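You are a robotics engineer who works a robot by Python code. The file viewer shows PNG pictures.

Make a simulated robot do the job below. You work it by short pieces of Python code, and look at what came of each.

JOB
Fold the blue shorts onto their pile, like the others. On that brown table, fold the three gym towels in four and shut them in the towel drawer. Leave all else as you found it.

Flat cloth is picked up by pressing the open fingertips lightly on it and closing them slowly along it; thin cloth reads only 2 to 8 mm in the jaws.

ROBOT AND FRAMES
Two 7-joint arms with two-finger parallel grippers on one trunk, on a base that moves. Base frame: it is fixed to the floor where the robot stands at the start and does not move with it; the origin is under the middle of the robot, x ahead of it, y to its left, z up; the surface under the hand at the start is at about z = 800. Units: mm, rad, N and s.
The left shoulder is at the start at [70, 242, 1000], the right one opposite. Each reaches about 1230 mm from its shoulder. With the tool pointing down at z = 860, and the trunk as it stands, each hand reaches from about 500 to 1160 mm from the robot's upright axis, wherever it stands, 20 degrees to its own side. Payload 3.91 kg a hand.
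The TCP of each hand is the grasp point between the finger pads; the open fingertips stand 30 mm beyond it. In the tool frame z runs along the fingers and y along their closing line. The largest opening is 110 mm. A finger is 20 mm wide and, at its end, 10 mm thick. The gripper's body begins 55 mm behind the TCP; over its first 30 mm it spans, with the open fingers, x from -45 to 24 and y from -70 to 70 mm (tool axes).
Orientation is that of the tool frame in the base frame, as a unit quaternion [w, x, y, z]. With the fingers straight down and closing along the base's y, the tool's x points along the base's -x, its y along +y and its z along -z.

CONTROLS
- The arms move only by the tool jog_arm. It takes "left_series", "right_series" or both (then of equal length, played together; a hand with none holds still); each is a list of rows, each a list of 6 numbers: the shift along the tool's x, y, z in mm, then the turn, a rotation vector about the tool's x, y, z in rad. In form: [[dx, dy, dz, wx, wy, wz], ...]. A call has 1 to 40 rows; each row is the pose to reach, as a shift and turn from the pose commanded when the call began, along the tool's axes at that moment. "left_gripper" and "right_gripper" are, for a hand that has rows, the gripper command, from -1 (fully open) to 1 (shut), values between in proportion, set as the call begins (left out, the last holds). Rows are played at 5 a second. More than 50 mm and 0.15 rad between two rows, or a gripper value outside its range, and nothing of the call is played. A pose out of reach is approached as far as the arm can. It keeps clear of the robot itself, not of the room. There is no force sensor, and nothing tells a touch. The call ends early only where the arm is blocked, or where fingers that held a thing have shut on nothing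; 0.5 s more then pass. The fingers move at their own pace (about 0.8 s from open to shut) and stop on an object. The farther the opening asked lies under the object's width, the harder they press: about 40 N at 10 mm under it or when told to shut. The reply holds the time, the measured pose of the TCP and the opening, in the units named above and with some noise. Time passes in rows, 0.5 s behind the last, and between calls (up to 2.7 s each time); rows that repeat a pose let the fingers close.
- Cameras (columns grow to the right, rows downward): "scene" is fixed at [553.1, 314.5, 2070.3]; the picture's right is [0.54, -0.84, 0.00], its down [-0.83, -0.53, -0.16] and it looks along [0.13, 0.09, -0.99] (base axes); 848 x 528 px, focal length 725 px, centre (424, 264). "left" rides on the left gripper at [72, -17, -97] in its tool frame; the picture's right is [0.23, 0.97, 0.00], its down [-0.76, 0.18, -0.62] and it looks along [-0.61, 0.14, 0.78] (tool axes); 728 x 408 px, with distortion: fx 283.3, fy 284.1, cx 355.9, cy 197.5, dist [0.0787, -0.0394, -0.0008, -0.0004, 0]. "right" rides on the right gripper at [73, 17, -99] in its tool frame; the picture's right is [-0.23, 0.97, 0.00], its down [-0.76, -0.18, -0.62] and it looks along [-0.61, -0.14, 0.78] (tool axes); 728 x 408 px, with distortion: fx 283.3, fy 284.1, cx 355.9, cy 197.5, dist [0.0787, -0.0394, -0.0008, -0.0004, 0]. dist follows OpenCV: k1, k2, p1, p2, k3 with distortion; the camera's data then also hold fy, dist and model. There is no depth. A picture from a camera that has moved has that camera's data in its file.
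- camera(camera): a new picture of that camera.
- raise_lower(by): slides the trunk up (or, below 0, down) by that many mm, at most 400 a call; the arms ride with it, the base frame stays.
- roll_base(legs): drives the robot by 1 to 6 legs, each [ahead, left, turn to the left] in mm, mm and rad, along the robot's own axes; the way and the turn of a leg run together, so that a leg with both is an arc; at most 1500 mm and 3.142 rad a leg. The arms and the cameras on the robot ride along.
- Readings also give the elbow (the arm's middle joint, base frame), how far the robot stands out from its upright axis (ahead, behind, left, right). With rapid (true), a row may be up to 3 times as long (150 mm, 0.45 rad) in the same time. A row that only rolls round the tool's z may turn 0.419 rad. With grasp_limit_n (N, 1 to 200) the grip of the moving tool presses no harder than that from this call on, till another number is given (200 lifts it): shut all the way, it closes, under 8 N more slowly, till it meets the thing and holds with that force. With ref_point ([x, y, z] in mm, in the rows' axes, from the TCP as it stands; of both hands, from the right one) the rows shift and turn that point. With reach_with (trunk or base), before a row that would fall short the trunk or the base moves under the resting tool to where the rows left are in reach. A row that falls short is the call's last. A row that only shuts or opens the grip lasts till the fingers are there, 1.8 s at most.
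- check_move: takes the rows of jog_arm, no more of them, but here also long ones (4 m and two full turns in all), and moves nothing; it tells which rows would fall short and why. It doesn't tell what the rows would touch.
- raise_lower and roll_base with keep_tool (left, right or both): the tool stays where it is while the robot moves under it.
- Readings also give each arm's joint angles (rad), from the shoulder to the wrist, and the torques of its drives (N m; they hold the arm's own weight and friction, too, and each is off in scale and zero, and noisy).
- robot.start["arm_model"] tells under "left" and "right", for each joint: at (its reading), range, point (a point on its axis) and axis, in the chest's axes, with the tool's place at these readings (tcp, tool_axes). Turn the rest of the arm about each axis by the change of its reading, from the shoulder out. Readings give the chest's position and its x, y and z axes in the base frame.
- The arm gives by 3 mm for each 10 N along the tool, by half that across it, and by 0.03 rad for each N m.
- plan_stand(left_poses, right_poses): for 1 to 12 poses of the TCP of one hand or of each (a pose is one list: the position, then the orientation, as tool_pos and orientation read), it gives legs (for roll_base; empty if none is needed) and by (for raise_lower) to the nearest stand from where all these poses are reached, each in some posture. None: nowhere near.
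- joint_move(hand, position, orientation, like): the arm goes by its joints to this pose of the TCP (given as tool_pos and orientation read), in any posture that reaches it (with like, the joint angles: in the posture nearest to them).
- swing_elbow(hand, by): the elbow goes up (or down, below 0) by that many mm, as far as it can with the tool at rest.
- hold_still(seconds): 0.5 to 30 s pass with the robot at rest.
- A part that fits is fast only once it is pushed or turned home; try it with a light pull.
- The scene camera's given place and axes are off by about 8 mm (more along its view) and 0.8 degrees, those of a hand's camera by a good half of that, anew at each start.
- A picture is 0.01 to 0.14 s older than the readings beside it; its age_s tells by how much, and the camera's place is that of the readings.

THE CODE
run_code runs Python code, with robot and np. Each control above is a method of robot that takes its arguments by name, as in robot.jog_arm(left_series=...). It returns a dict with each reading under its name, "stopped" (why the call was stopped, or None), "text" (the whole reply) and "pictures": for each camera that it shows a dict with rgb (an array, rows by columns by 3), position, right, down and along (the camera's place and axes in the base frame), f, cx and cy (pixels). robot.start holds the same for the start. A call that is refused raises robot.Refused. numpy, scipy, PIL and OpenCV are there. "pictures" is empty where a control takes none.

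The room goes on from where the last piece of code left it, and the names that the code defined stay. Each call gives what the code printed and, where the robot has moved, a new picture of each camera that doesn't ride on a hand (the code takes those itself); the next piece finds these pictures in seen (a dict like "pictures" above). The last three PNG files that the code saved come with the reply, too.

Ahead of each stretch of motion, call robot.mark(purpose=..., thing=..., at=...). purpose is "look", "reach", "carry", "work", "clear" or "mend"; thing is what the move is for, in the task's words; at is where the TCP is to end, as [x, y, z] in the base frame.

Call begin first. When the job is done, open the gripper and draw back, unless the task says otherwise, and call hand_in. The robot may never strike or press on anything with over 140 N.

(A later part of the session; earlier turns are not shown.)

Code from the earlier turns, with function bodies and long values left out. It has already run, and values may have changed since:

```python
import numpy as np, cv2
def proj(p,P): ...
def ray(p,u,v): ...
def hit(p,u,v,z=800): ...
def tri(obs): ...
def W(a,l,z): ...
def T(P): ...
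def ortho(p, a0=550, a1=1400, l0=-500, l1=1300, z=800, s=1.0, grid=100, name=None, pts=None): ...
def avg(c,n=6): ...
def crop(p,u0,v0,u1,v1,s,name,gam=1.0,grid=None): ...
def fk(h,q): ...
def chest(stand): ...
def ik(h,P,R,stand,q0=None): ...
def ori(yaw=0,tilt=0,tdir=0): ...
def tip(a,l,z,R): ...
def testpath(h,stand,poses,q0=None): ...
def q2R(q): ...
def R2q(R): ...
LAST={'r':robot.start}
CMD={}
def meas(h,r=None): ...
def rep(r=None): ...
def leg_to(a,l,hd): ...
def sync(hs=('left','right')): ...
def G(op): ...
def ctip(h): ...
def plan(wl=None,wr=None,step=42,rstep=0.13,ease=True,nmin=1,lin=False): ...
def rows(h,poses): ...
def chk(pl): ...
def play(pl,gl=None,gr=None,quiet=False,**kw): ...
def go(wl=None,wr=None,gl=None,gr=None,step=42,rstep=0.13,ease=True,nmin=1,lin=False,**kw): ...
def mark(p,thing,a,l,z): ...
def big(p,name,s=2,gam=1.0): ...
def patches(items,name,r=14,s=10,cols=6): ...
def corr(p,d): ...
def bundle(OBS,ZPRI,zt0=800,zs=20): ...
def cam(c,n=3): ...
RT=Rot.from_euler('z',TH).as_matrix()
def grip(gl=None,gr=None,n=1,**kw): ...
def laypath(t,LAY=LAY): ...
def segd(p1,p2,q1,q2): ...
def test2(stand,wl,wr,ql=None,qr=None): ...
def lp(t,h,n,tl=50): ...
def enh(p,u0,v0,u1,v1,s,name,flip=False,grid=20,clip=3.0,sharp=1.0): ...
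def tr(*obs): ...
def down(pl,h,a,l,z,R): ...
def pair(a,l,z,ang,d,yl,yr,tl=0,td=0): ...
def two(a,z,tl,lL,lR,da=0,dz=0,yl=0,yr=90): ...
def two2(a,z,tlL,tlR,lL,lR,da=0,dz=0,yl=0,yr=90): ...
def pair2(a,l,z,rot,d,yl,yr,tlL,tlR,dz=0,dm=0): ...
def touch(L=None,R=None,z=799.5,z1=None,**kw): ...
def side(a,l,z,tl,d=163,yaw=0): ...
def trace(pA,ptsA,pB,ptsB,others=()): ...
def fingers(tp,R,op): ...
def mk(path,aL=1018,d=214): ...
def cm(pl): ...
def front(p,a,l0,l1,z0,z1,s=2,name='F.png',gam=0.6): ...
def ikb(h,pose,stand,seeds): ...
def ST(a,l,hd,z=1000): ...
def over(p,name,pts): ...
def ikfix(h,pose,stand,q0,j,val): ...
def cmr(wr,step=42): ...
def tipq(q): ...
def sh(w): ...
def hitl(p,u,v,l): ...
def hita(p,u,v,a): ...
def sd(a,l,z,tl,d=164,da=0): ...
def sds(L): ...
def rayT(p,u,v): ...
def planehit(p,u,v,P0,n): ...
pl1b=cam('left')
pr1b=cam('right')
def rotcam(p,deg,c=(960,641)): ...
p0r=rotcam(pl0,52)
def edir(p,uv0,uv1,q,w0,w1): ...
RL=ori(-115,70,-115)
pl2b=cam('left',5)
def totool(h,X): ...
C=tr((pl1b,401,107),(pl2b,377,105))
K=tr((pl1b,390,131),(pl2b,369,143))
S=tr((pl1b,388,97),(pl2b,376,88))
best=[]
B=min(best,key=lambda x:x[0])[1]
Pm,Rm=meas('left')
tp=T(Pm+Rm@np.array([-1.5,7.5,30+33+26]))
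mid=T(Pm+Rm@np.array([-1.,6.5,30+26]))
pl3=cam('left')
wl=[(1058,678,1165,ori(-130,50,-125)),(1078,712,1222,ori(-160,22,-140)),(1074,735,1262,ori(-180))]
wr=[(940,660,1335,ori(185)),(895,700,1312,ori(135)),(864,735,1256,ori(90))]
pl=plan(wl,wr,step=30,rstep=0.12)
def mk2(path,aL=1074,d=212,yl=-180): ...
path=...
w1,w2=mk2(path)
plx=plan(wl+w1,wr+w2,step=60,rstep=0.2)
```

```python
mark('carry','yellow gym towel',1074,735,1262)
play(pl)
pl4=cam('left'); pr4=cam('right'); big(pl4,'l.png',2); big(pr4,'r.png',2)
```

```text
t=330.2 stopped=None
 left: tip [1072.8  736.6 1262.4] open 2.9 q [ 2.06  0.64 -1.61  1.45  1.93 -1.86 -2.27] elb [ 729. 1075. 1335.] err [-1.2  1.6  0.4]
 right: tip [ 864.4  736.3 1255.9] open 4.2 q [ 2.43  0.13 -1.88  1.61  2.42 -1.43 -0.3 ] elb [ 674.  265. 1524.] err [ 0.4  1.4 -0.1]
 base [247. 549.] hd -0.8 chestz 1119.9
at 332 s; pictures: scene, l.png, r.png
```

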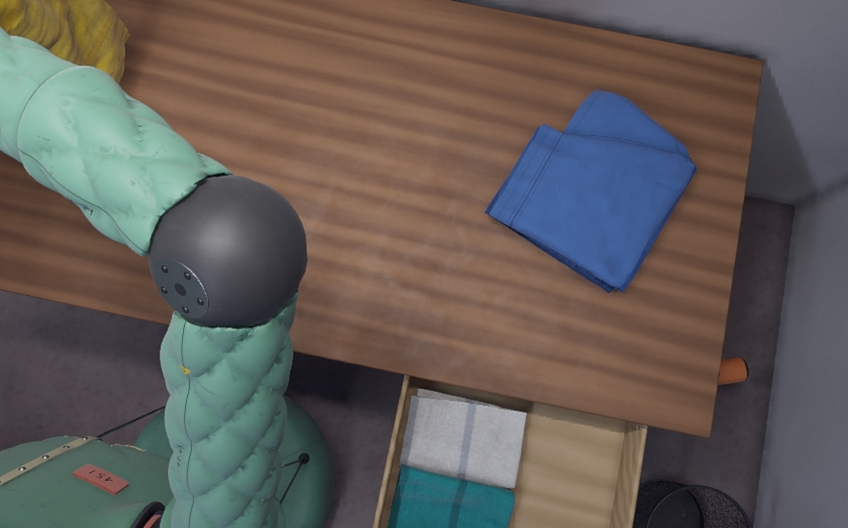

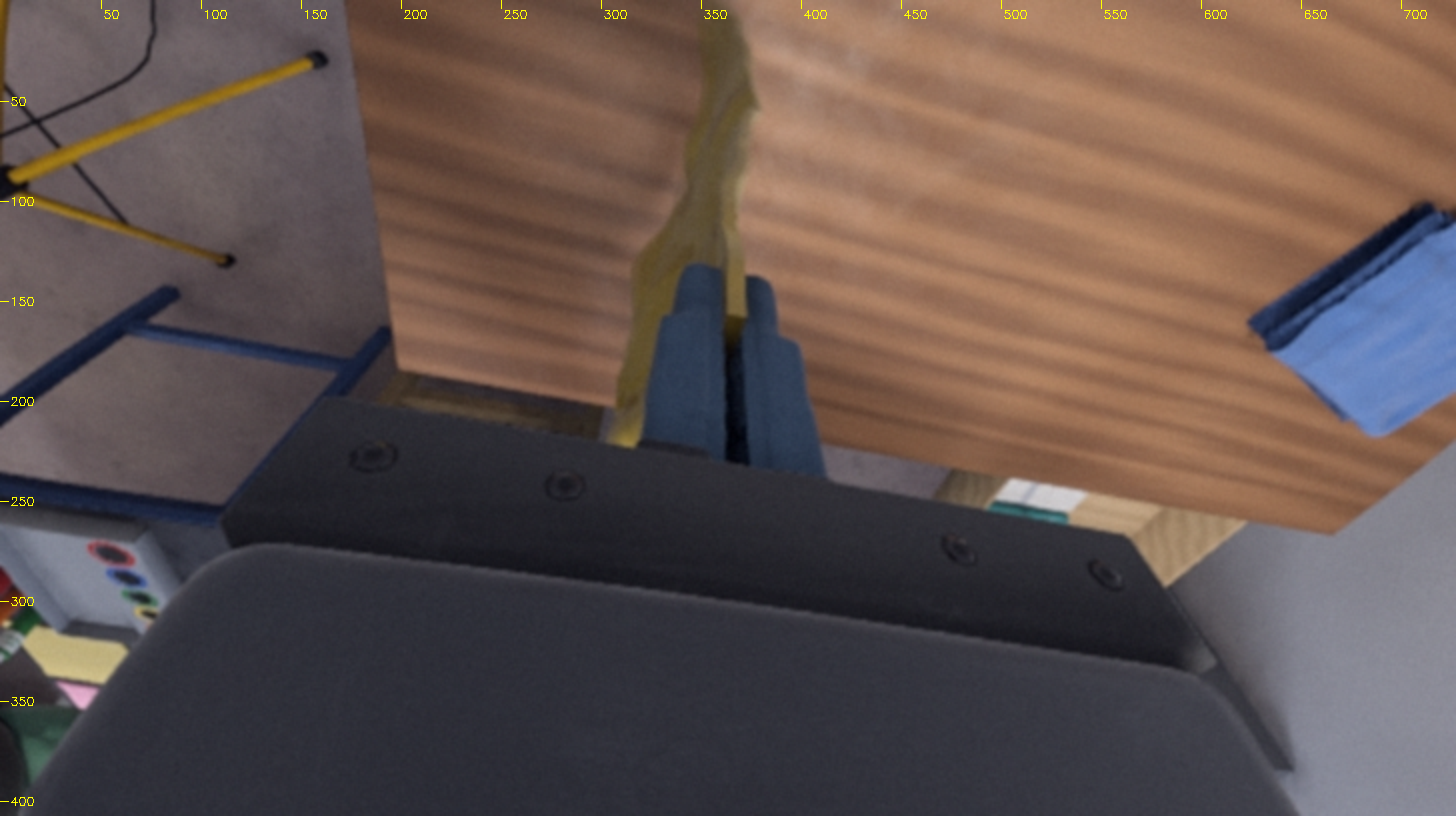

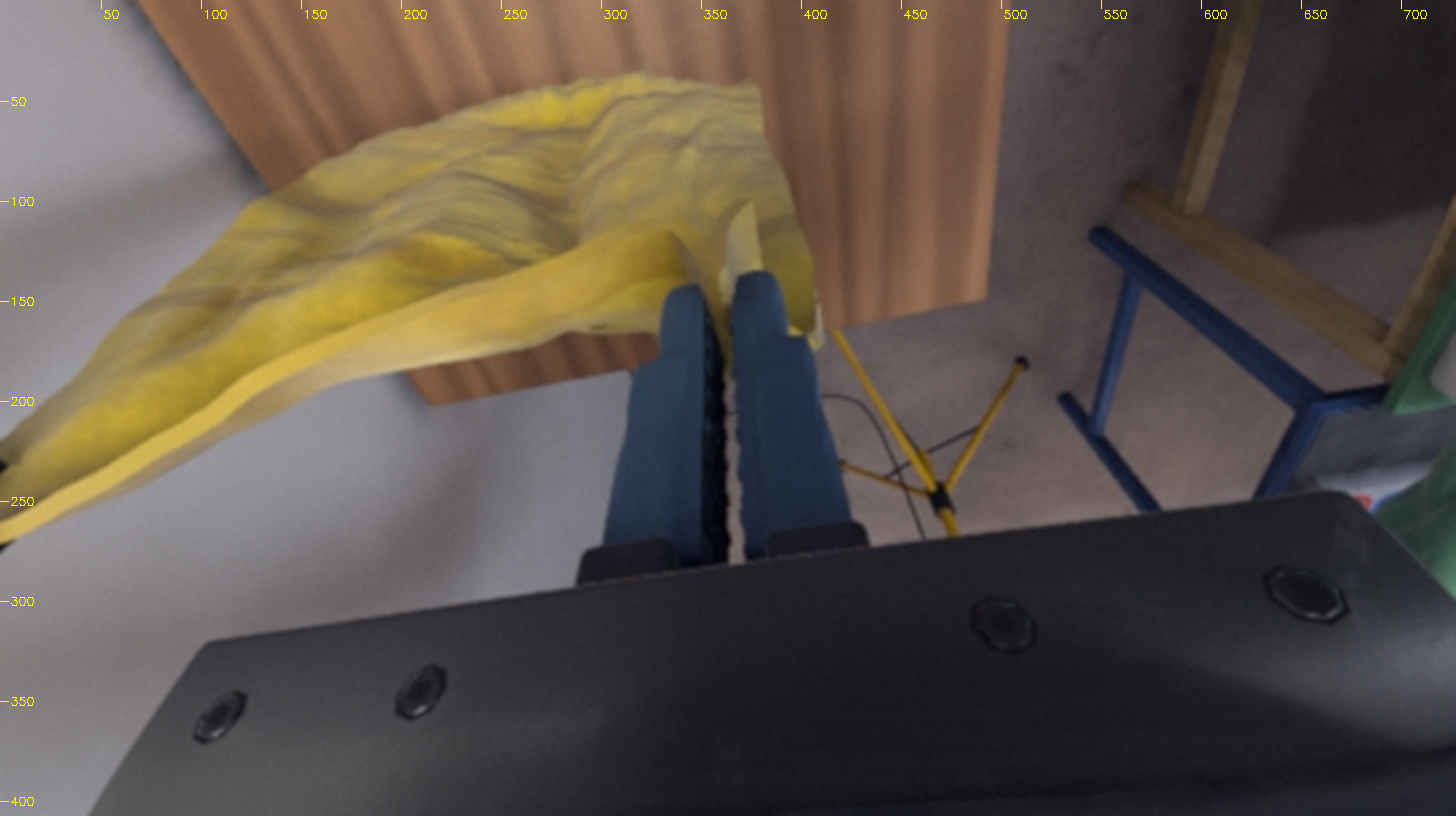

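```python
ps4=cam('scene'); pr4=cam('right'); enh(ps4,0,0,200,140,5,'s.png'); enh(pr4,0,10,440,290,3,'r.png',clip=2)
for uv in ((378,41),(320,36),(250,55),(180,72),(122,103)):
    print(uv,[hitl(pr4,*uv,l).round() for l in (720,735,750)])
for uv in ((130,32),(122,80)):
    print(uv,[T(hit(ps4,*uv,z)).round() for z in (830,850,870)])
print(proj(pr4,W(1074,736,1262)),proj(pr4,W(1064,736,1289)))
```

```text
(378, 41) [array([ 846.,  720., 1106.]), array([ 844.,  735., 1027.]), array([842., 750., 948.])]
(320, 36) [array([ 906.,  720., 1002.]), array([922., 735., 892.]), array([938., 750., 783.])]
(250, 55) [array([ 991.,  720., 1006.]), array([1032.,  735.,  897.]), array([1073.,  750.,  788.])]
(180, 72) [array([1084.,  720., 1001.]), array([1152.,  735.,  891.]), array([1220.,  750.,  781.])]
(122, 103) [array([1094.,  720., 1097.]), array([1166.,  735., 1016.]), array([1237.,  750.,  934.])]
(130, 32) [array([1123.,  751.,  830.]), array([1115.,  741.,  850.]), array([1107.,  730.,  870.])]
(122, 80) [array([1032.,  741.,  830.]), array([1026.,  731.,  850.]), array([1019.,  721.,  870.])]
[ -9.78839686 235.90989772] [-38.98656366 272.2848353 ]
at 332 s; pictures: s.png, r.png
```

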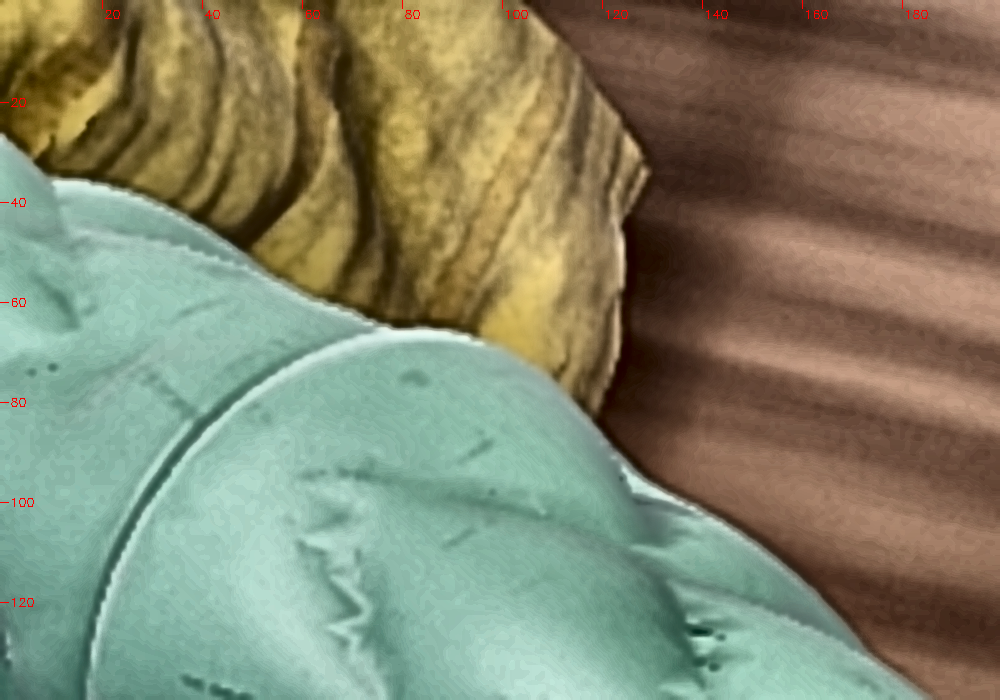

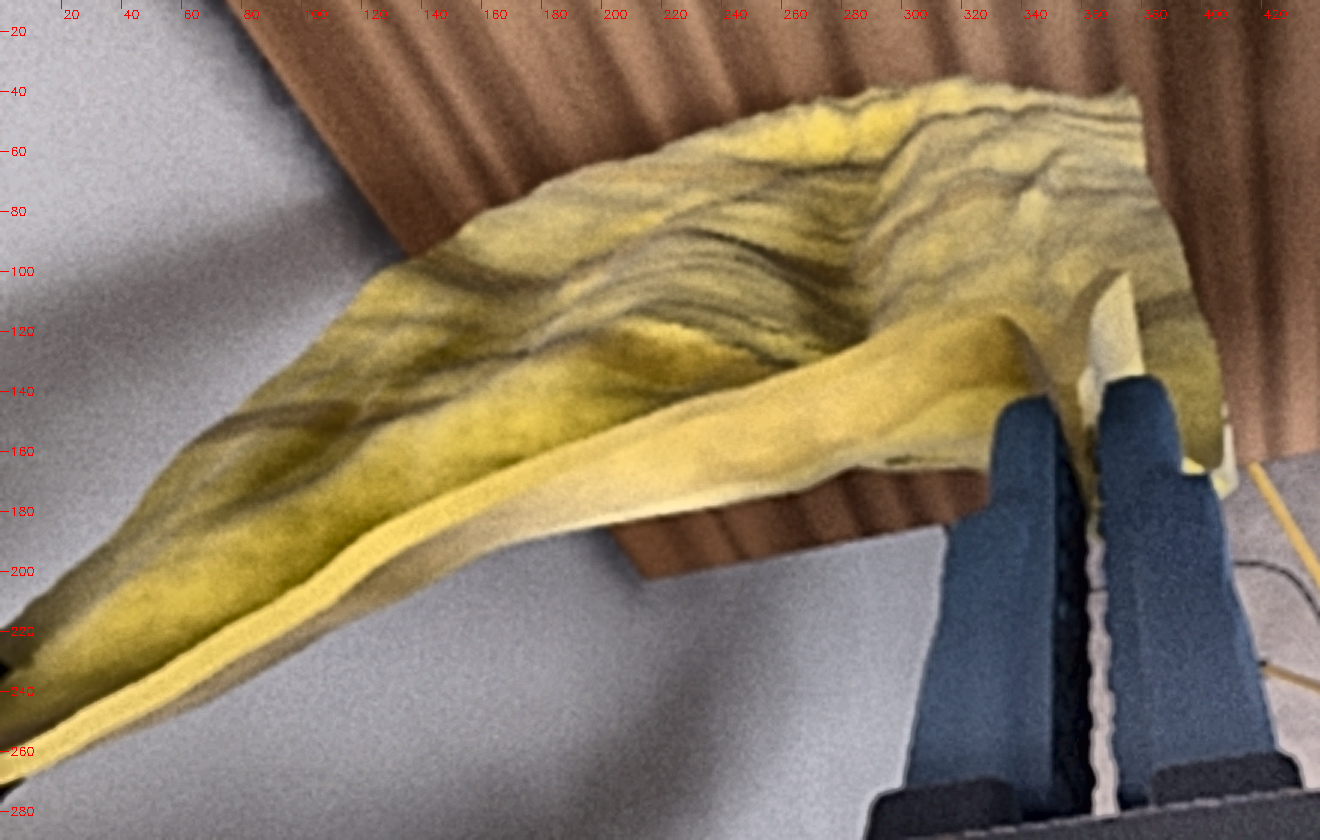

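```python
path=[(704,1212,3,1,-6,0),(612,1148,10,3,-6,0),(498,1024,18,6,-5,0),(382,893,25,8,-4,0),(305,835,29,9,-3,0),(262,815,30,9,-3,0)]
w1,w2=mk2(path,d=213)
pl=plan(w1,w2,step=36); print(len(pl['left']),cm(pl))
mark('work','yellow gym towel',1074,262,815)
play(pl)
ps5=cam('scene'); pl5=cam('left'); pr5=cam('right'); big(pl5,'l.png',2); big(pr5,'r.png',2)
ortho(ps5,700,1250,100,850,z=802,s=1.6,grid=50,name='o.png')
```

```text
20 every row is in reach
t=337.4 stopped=None
 left: tip [1074.9  263.1  815.1] open 2.9 q [ 1.62 -0.32 -1.95  0.84  1.65 -1.78 -2.01] elb [ 822.  581. 1133.] err [0.7 1.1 0.1]
 right: tip [861.  263.  811.8] open 4.2 q [ 1.9   1.07 -2.14  2.18  1.61 -1.12 -0.54] elb [ 585. -159. 1194.] err [ 0.1  1.1 -0.1]
 base [246. 549.] hd -0.8 chestz 1119.4
at 337 s; pictures: scene, l.png, r.png, o.png
```

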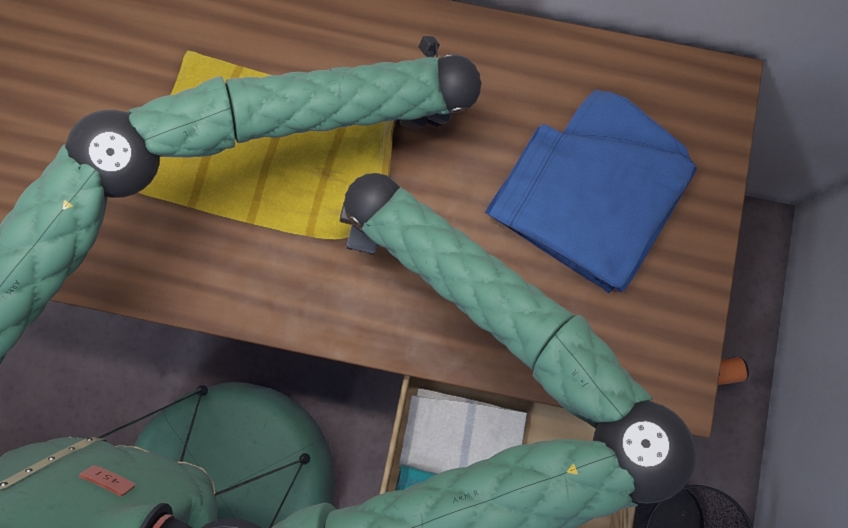

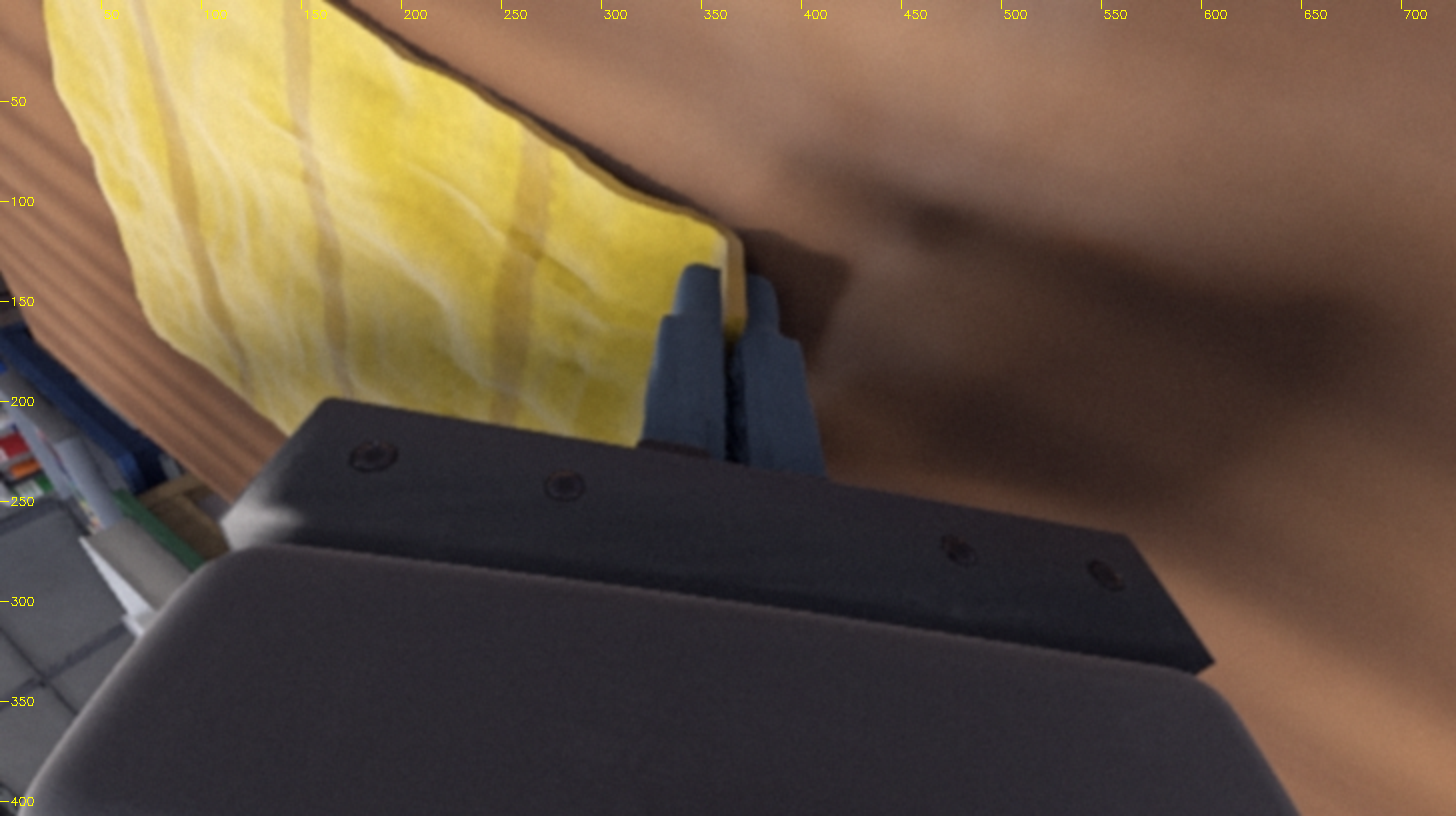

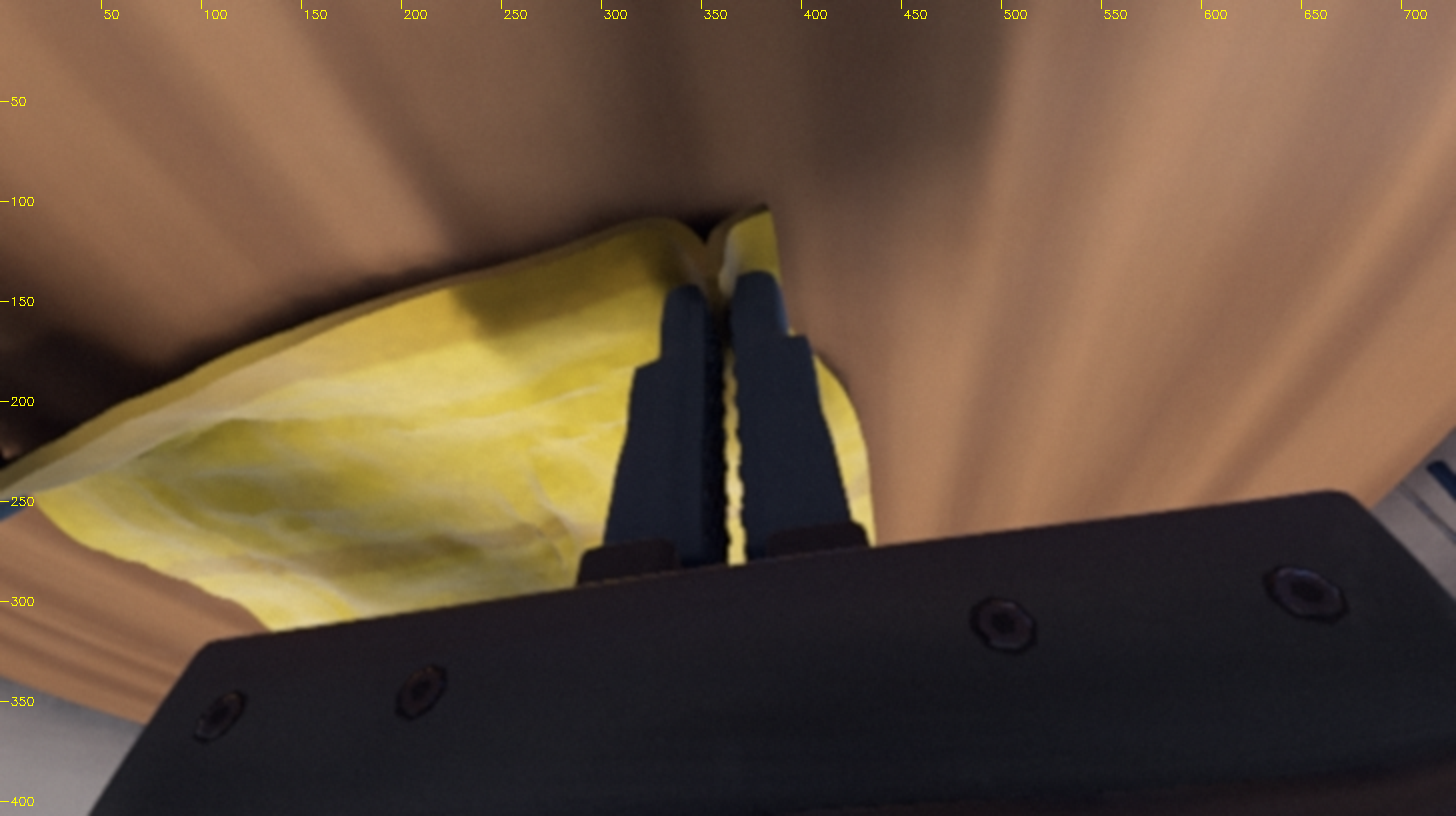

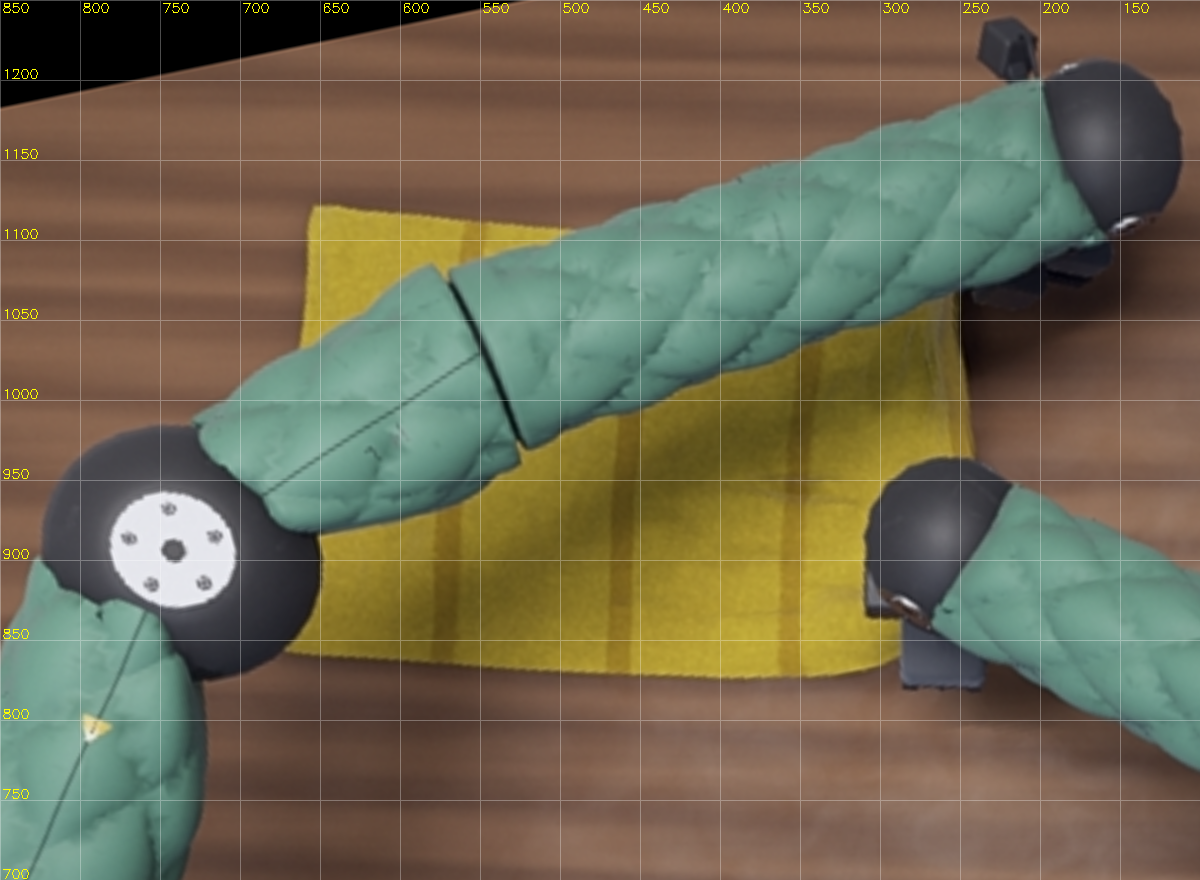

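```python
wl=[(1074,240,822,ori(-180,36,90)),(1075,218,850,ori(-180,32,90)),(1077,290,905,ori(-180,14,90)),(1080,450,872,ori(-180))]
wr=[(850,262,826,ori(90,8,90)),(850,264,862,ori(88,6,90)),(852,320,905,ori(50,3,90)),(855,461,872,ori(0))]
mark('clear','yellow gym towel',1075,218,850)
go([(1074,258,813,ori(-180,32,90))],[(851,262,807,ori(90,8,90))],gl=18,gr=42,nmin=3,quiet=True)
pl=plan(wl,wr,step=36,rstep=0.14); print(len(pl['left']),cm(pl))
k=4
play({h:p[:k] for h,p in pl.items()},quiet=True)
mark('reach','yellow gym towel',1080,450,872)
play({h:p[k:] for h,p in pl.items()},gl=52,gr=52)
ps6=cam('scene'); pl6=cam('left'); pr6=cam('right')
ortho(ps6,750,1200,150,750,z=802,s=2,grid=50,name='o.png'); ortho(pl6,750,1200,150,750,z=802,s=2,grid=50,name='l.png'); ortho(pr6,750,1200,150,750,z=802,s=2,grid=50,name='r.png')
```

```text
14 left hand would fall short: row 2 (row 2: joint 2, 6 at its end (1 is at the shoulder); short by 24.0 mm and 0.017 rad; another posture of the arm reaches the l
t=342.7 stopped=None
 left: tip [1078.3  453.8  853.5] open 51.7 q [ 1.52  0.25 -1.58  1.44  1.46 -1.68 -1.93] elb [ 855.  876. 1097.] err [ -1.9  -0.7 -18.8]
 right: tip [808.1 444.3 846.3] open 52.3 q [ 1.93  0.68 -2.09  2.29  1.58 -1.15  1.26] elb [ 727.  -19. 1262.] err [-47.4 -17.6 -25.7]
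 base [246. 549.] hd -0.8 chestz 1123.1
at 343 s; pictures: scene, o.png, l.png, r.png
```

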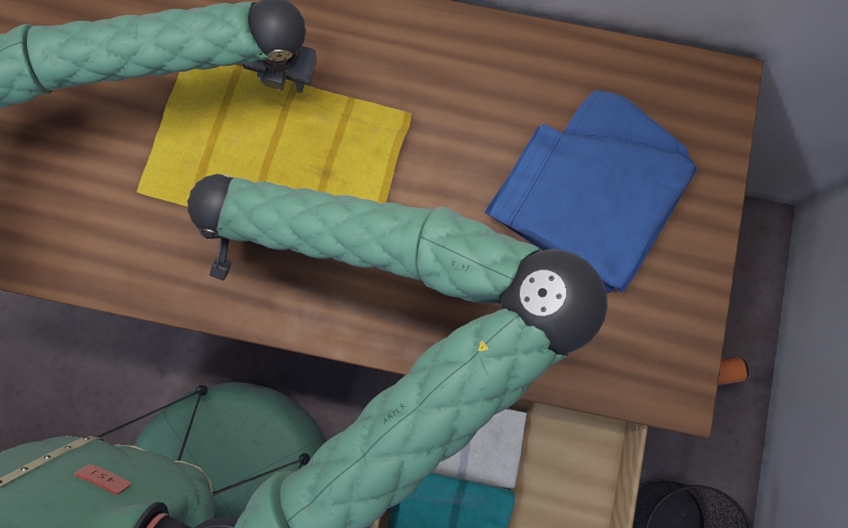

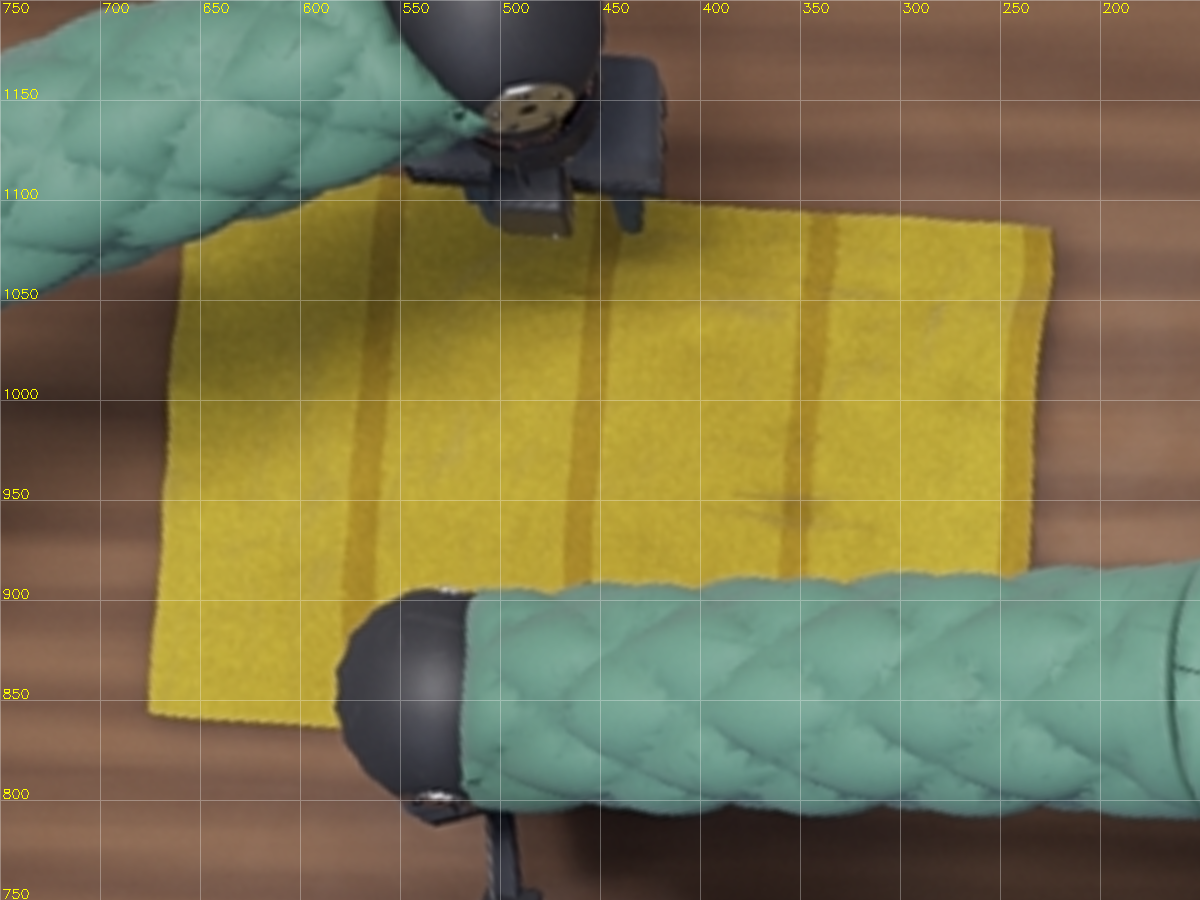

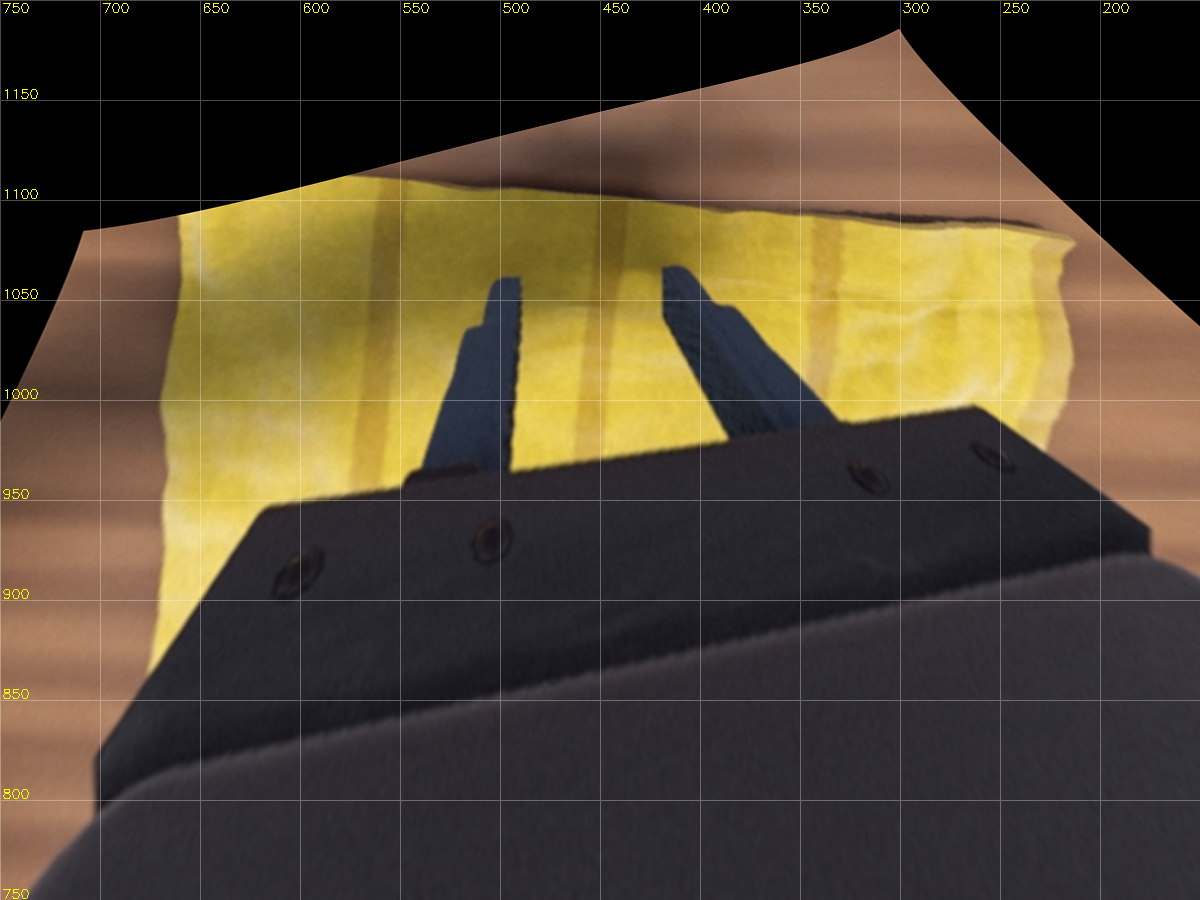

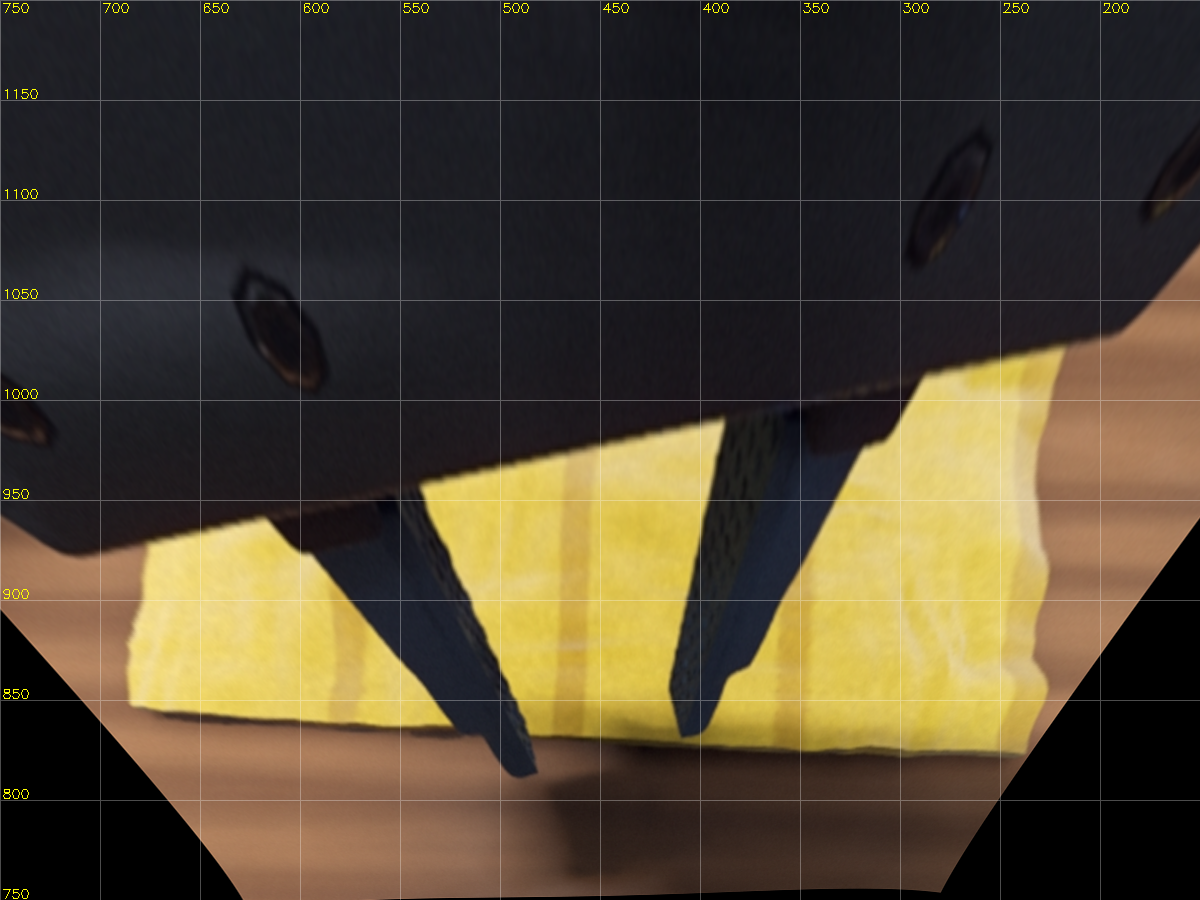

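```python
sync()
def play(pl,gl=None,gr=None,quiet=False,**kw):
    N=len(next(iter(pl.values())))
    for i in range(0,N,40):
        a={h+'_series':rows(h,p[i:i+40]) for h,p in pl.items()}
        if gl is not None: a['left_gripper']=G(gl)
        if gr is not None: a['right_gripper']=G(gr)
        LAST['r']=r=robot.jog_arm(**a,**kw)
        for h,p in pl.items(): CMD[h]=p[i:i+40][-1]
        bad=any(np.linalg.norm(meas(h)[0]-CMD[h][0])>9 for h in pl)
        if r['stopped'] or bad or 'short' in r['text'][:300]:
            print('STOPPED/SHORT',r['text'][:700]); rep(); sync(pl.keys()); raise RuntimeError('move fell short')
    if not quiet: rep()
    return r
print(LAST['r']['text'][:500])
for h in CMD: print(h,ctip(h).round(1),(RT.T@CMD[h][1]).round(2))
enh(pl6,250,0,480,150,4,'l.png',clip=1.5); enh(pr6,250,40,480,200,4,'r.png',clip=1.5)
```

```text
clock: 342.7
left_tool_pos: [858.0, 792.4, 883.2]
left_orientation: [-0.075, 0.982, 0.173, -0.01]
left_opening: 51.7
left_joint angles: [1.522, 0.246, -1.581, 1.443, 1.457, -1.676, -1.934]
left_joint torques: [73.47, 1.33, 19.73, -0.96, 0.45, -0.57, 0.05]
left_elbow: [502.0, 1117.0, 1097.0]
right_tool_pos: [606.0, 693.9, 876.3]
right_orientation: [0.008, -0.297, 0.955, 0.015]
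right_opening: 52.3
right_joint angles: [1.932, 0.684, -2.086, 2.286, 1.576, -1.15, 1.265]
right_joint torques: [44.18, -
left [1078.3  453.8  853.5] [[ 1.   -0.    0.01]
 [-0.   -0.99  0.15]
 [ 0.01 -0.15 -0.99]]
right [808.1 444.3 846.3] [[-0.97 -0.25  0.02]
 [-0.25  0.97  0.03]
 [-0.02  0.02 -1.  ]]
at 343 s; pictures: l.png, r.png
```

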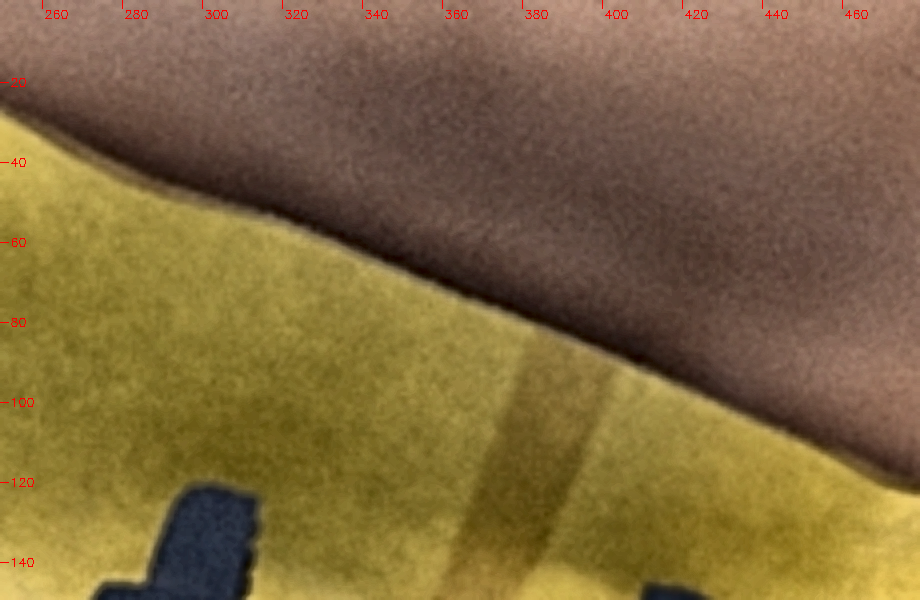

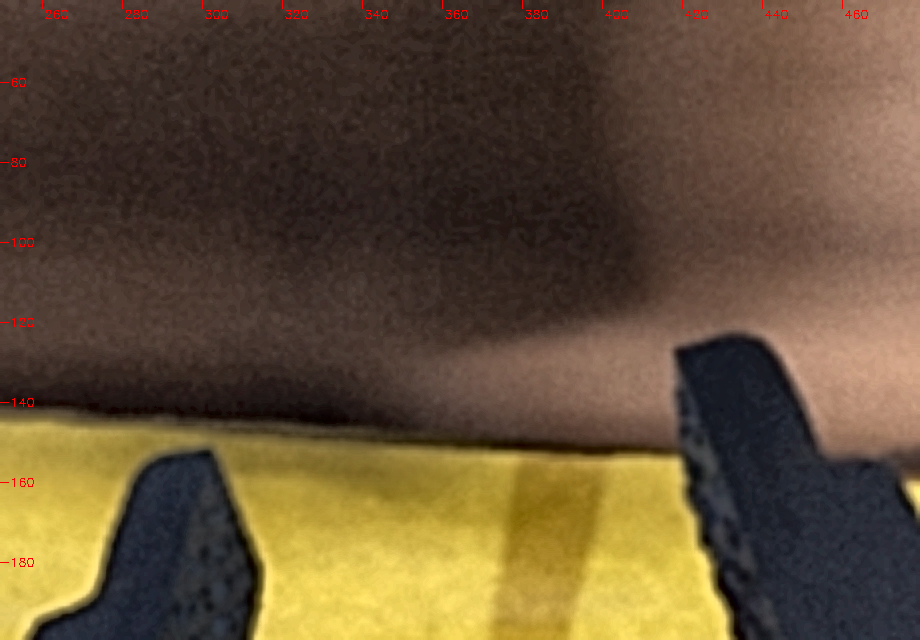

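```python
eL=T(hit(pl6,405.5,90,803)); eR=T(hit(pr6,379,155,803)); u=(eL-eR)/np.linalg.norm(eL-eR); print(eL,eR,np.linalg.norm(eL-eR),np.degrees(np.arctan2(u[1],u[0])))
gL=eL-25*u; gR=eR+25*u; yw=np.degrees(np.arctan2(u[1],u[0])); dd=np.linalg.norm(gL-gR); print(gL,gR,dd)
RLg=ori(-180+yw); RRg=ori(yw)
aL=1070
def f1(S):
    P=[(470,880,0,0,.7),(522,965,0,0,.3),(590+S/3,1025,0,0,0),(625+S,1036,2,2,0),(593+S,1000,6,8,0),(497+S,928,16,20,0),(420+S,866,25,32,0),(371+S,833,31,41,0),(351+S,818,34,44,0)]
    wl=[(aL+k*(gL[0]-aL),l+k*(gL[1]-gR[1])/2,z,ori(-180+k*yw,tl,90)) for l,z,tl,t2,k in P]
    wr=[(aL-dd+k*(gL[0]-aL),l-k*(gL[1]-gR[1])/2,z,ori(k*yw,t2,90)) for l,z,tl,t2,k in P]
    return wl,wr
for S in (0,20):
    wl,wr=f1(S)
    ol=[(aL,328+S,826,ori(-180,34,90)),(aL,312+S,856,ori(-180,28,90))]; orr=[(aL-dd,326+S,826,ori(0,44,90)),(aL-dd,308+S,856,ori(0,36,90))]
    plx=plan([(*gL[:2],800.5,RLg)]+wl+ol,[(*gR[:2],800.5,RRg)]+wr+orr,step=45,rstep=0.2); print(len(plx['left']),robot.check_move(**{h+'_series':rows(h,p[:40]) for h,p in plx.items()})['text'][:400])
```

```text
[1101.29740726  435.93480806  803.        ] [833.03275635 458.8577404  803.        ] 269.2422399186263 -4.8840002887428655
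[1076.38817951  438.06327538  803.        ] [857.94198409 456.72927308 803.        ] 219.2422399186262
20 every row is in reach
21 every row is in reach
at 343 s; pictures: scene
```

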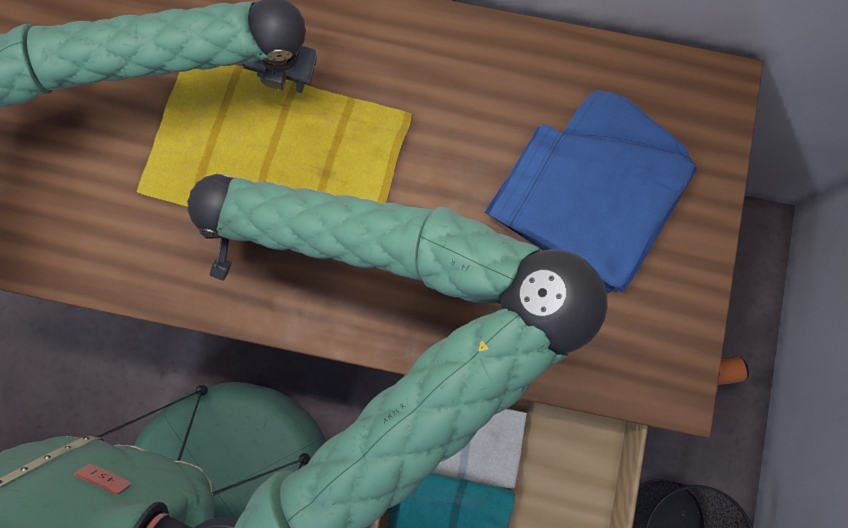

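```python
mark('reach','yellow gym towel',gL[0],gL[1],800.5)
pl=plan([(gL[0],gL[1]+2,832,RLg),(gL[0],gL[1],812,RLg)],[(gR[0]-3,gR[1],832,RRg),(gR[0],gR[1],812,RRg)],step=28,rstep=0.13,ease=False)
down(pl,'left',gL[0],gL[1],800.5,RLg); down(pl,'right',gR[0],gR[1],800.5,RRg)
play(pl)
grip(gl=0,gr=0,grasp_limit_n=30)
pl7=cam('left'); pr7=cam('right'); enh(pl7,200,20,520,240,3,'l.png',clip=1.5); enh(pr7,200,20,520,240,3,'r.png',clip=1.5)
```

```text
t=344.1 stopped=None
 left: tip [1076.6  439.   803.1] open 51.7 q [ 1.45  0.27 -1.56  1.46  1.44 -1.52 -2.03] elb [ 850.  891. 1055.] err [0.1 0.9 2.6]
 right: tip [858.7 457.4 803.5] open 52.3 q [ 1.88  0.61 -2.11  2.14  1.58 -1.13  1.53] elb [ 756.   14. 1241.] err [0.6 0.7 3. ]
 base [247. 549.] hd -0.8 chestz 1118.7
t=346.0 stopped=None
 left: tip [1076.8  438.4  802.9] open 4.2 q [ 1.45  0.27 -1.56  1.46  1.44 -1.52 -2.03] elb [ 850.  891. 1055.] err [0.2 0.4 2.4]
 right: tip [858.6 457.4 803.5] open 3.9 q [ 1.88  0.61 -2.11  2.14  1.58 -1.13  1.53] elb [ 756.   13. 1240.] err [0.6 0.6 3. ]
 base [247. 549.] hd -0.8 chestz 1118.4
at 346 s; pictures: scene, l.png, r.png
```

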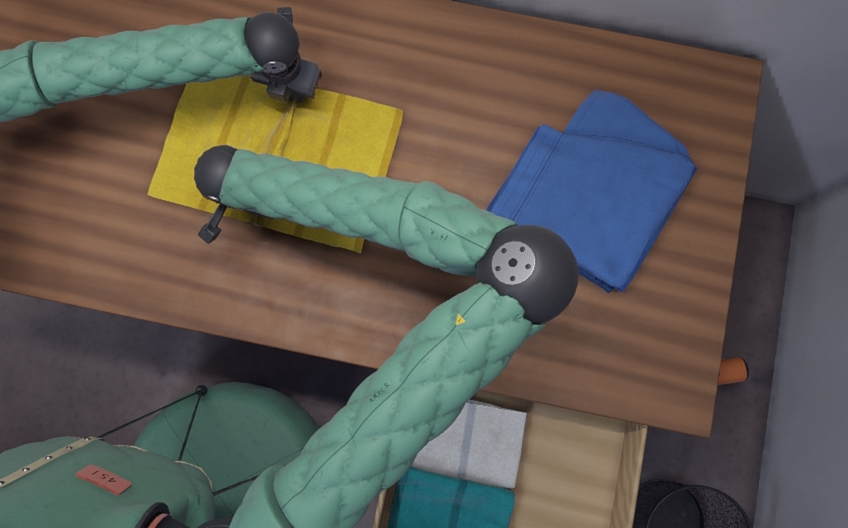

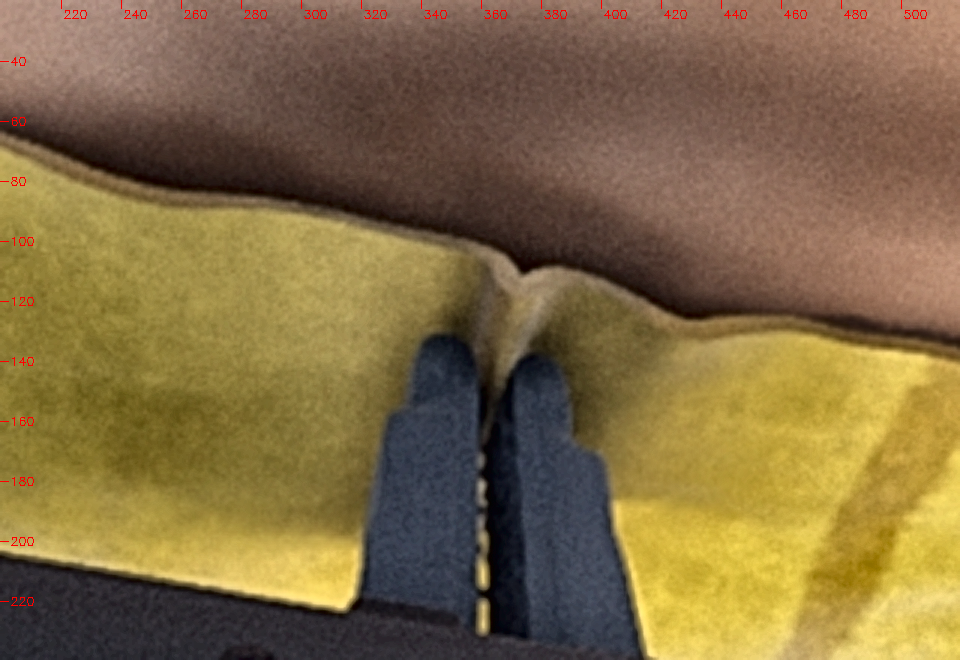

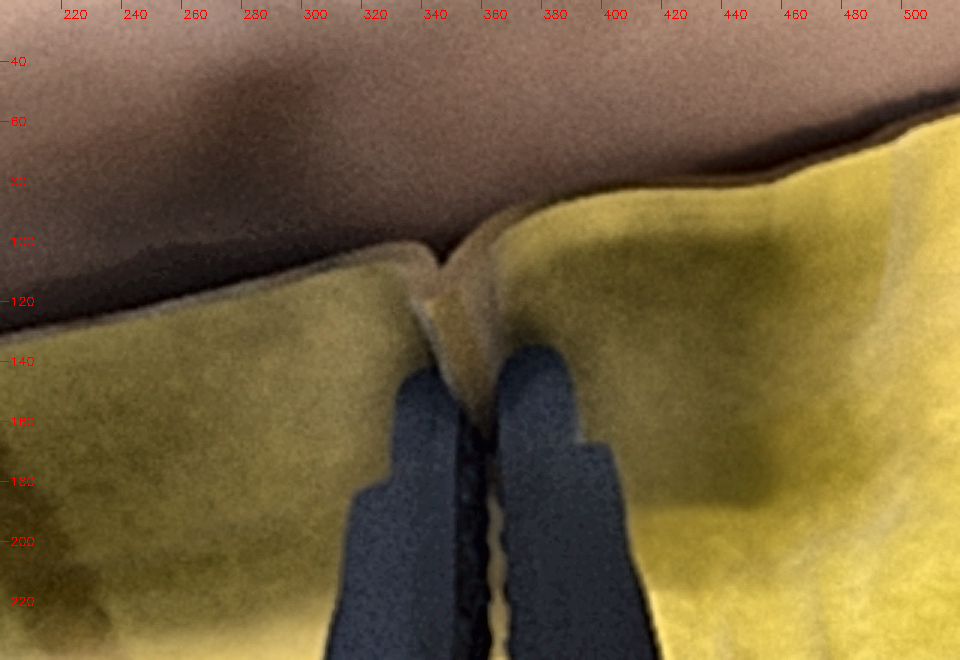

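```python
wl,wr=f1(20)
wl=[(gL[0],gL[1]+2,825,RLg)]+wl; wr=[(gR[0],gR[1]+2,825,RRg)]+wr
pl=plan(wl,wr,step=32); print(len(pl['left']),cm(pl))
mark('work','yellow gym towel',aL,371,818)
play(pl)
ps8=cam('scene'); pl8=cam('left'); pr8=cam('right'); big(pl8,'l.png',2); big(pr8,'r.png',2)
ortho(ps8,750,1200,200,800,z=805,s=2,grid=50,name='o.png')
```

```text
24 every row is in reach
t=351.8 stopped=None
 left: tip [1070.5  371.1  818.1] open 3.9 q [ 1.65 -0.11 -1.93  1.13  1.59 -1.83 -1.93] elb [ 854.  688. 1146.] err [0.4 0.1 0. ]
 right: tip [850.9 370.2 817.2] open 3.9 q [ 1.59  1.14 -1.88  2.17  1.97 -0.71  0.72] elb [ 566. -175. 1111.] err [ 0.2 -0.8 -0.8]
 base [246. 549.] hd -0.8 chestz 1116.0
at 352 s; pictures: scene, l.png, r.png, o.png
```

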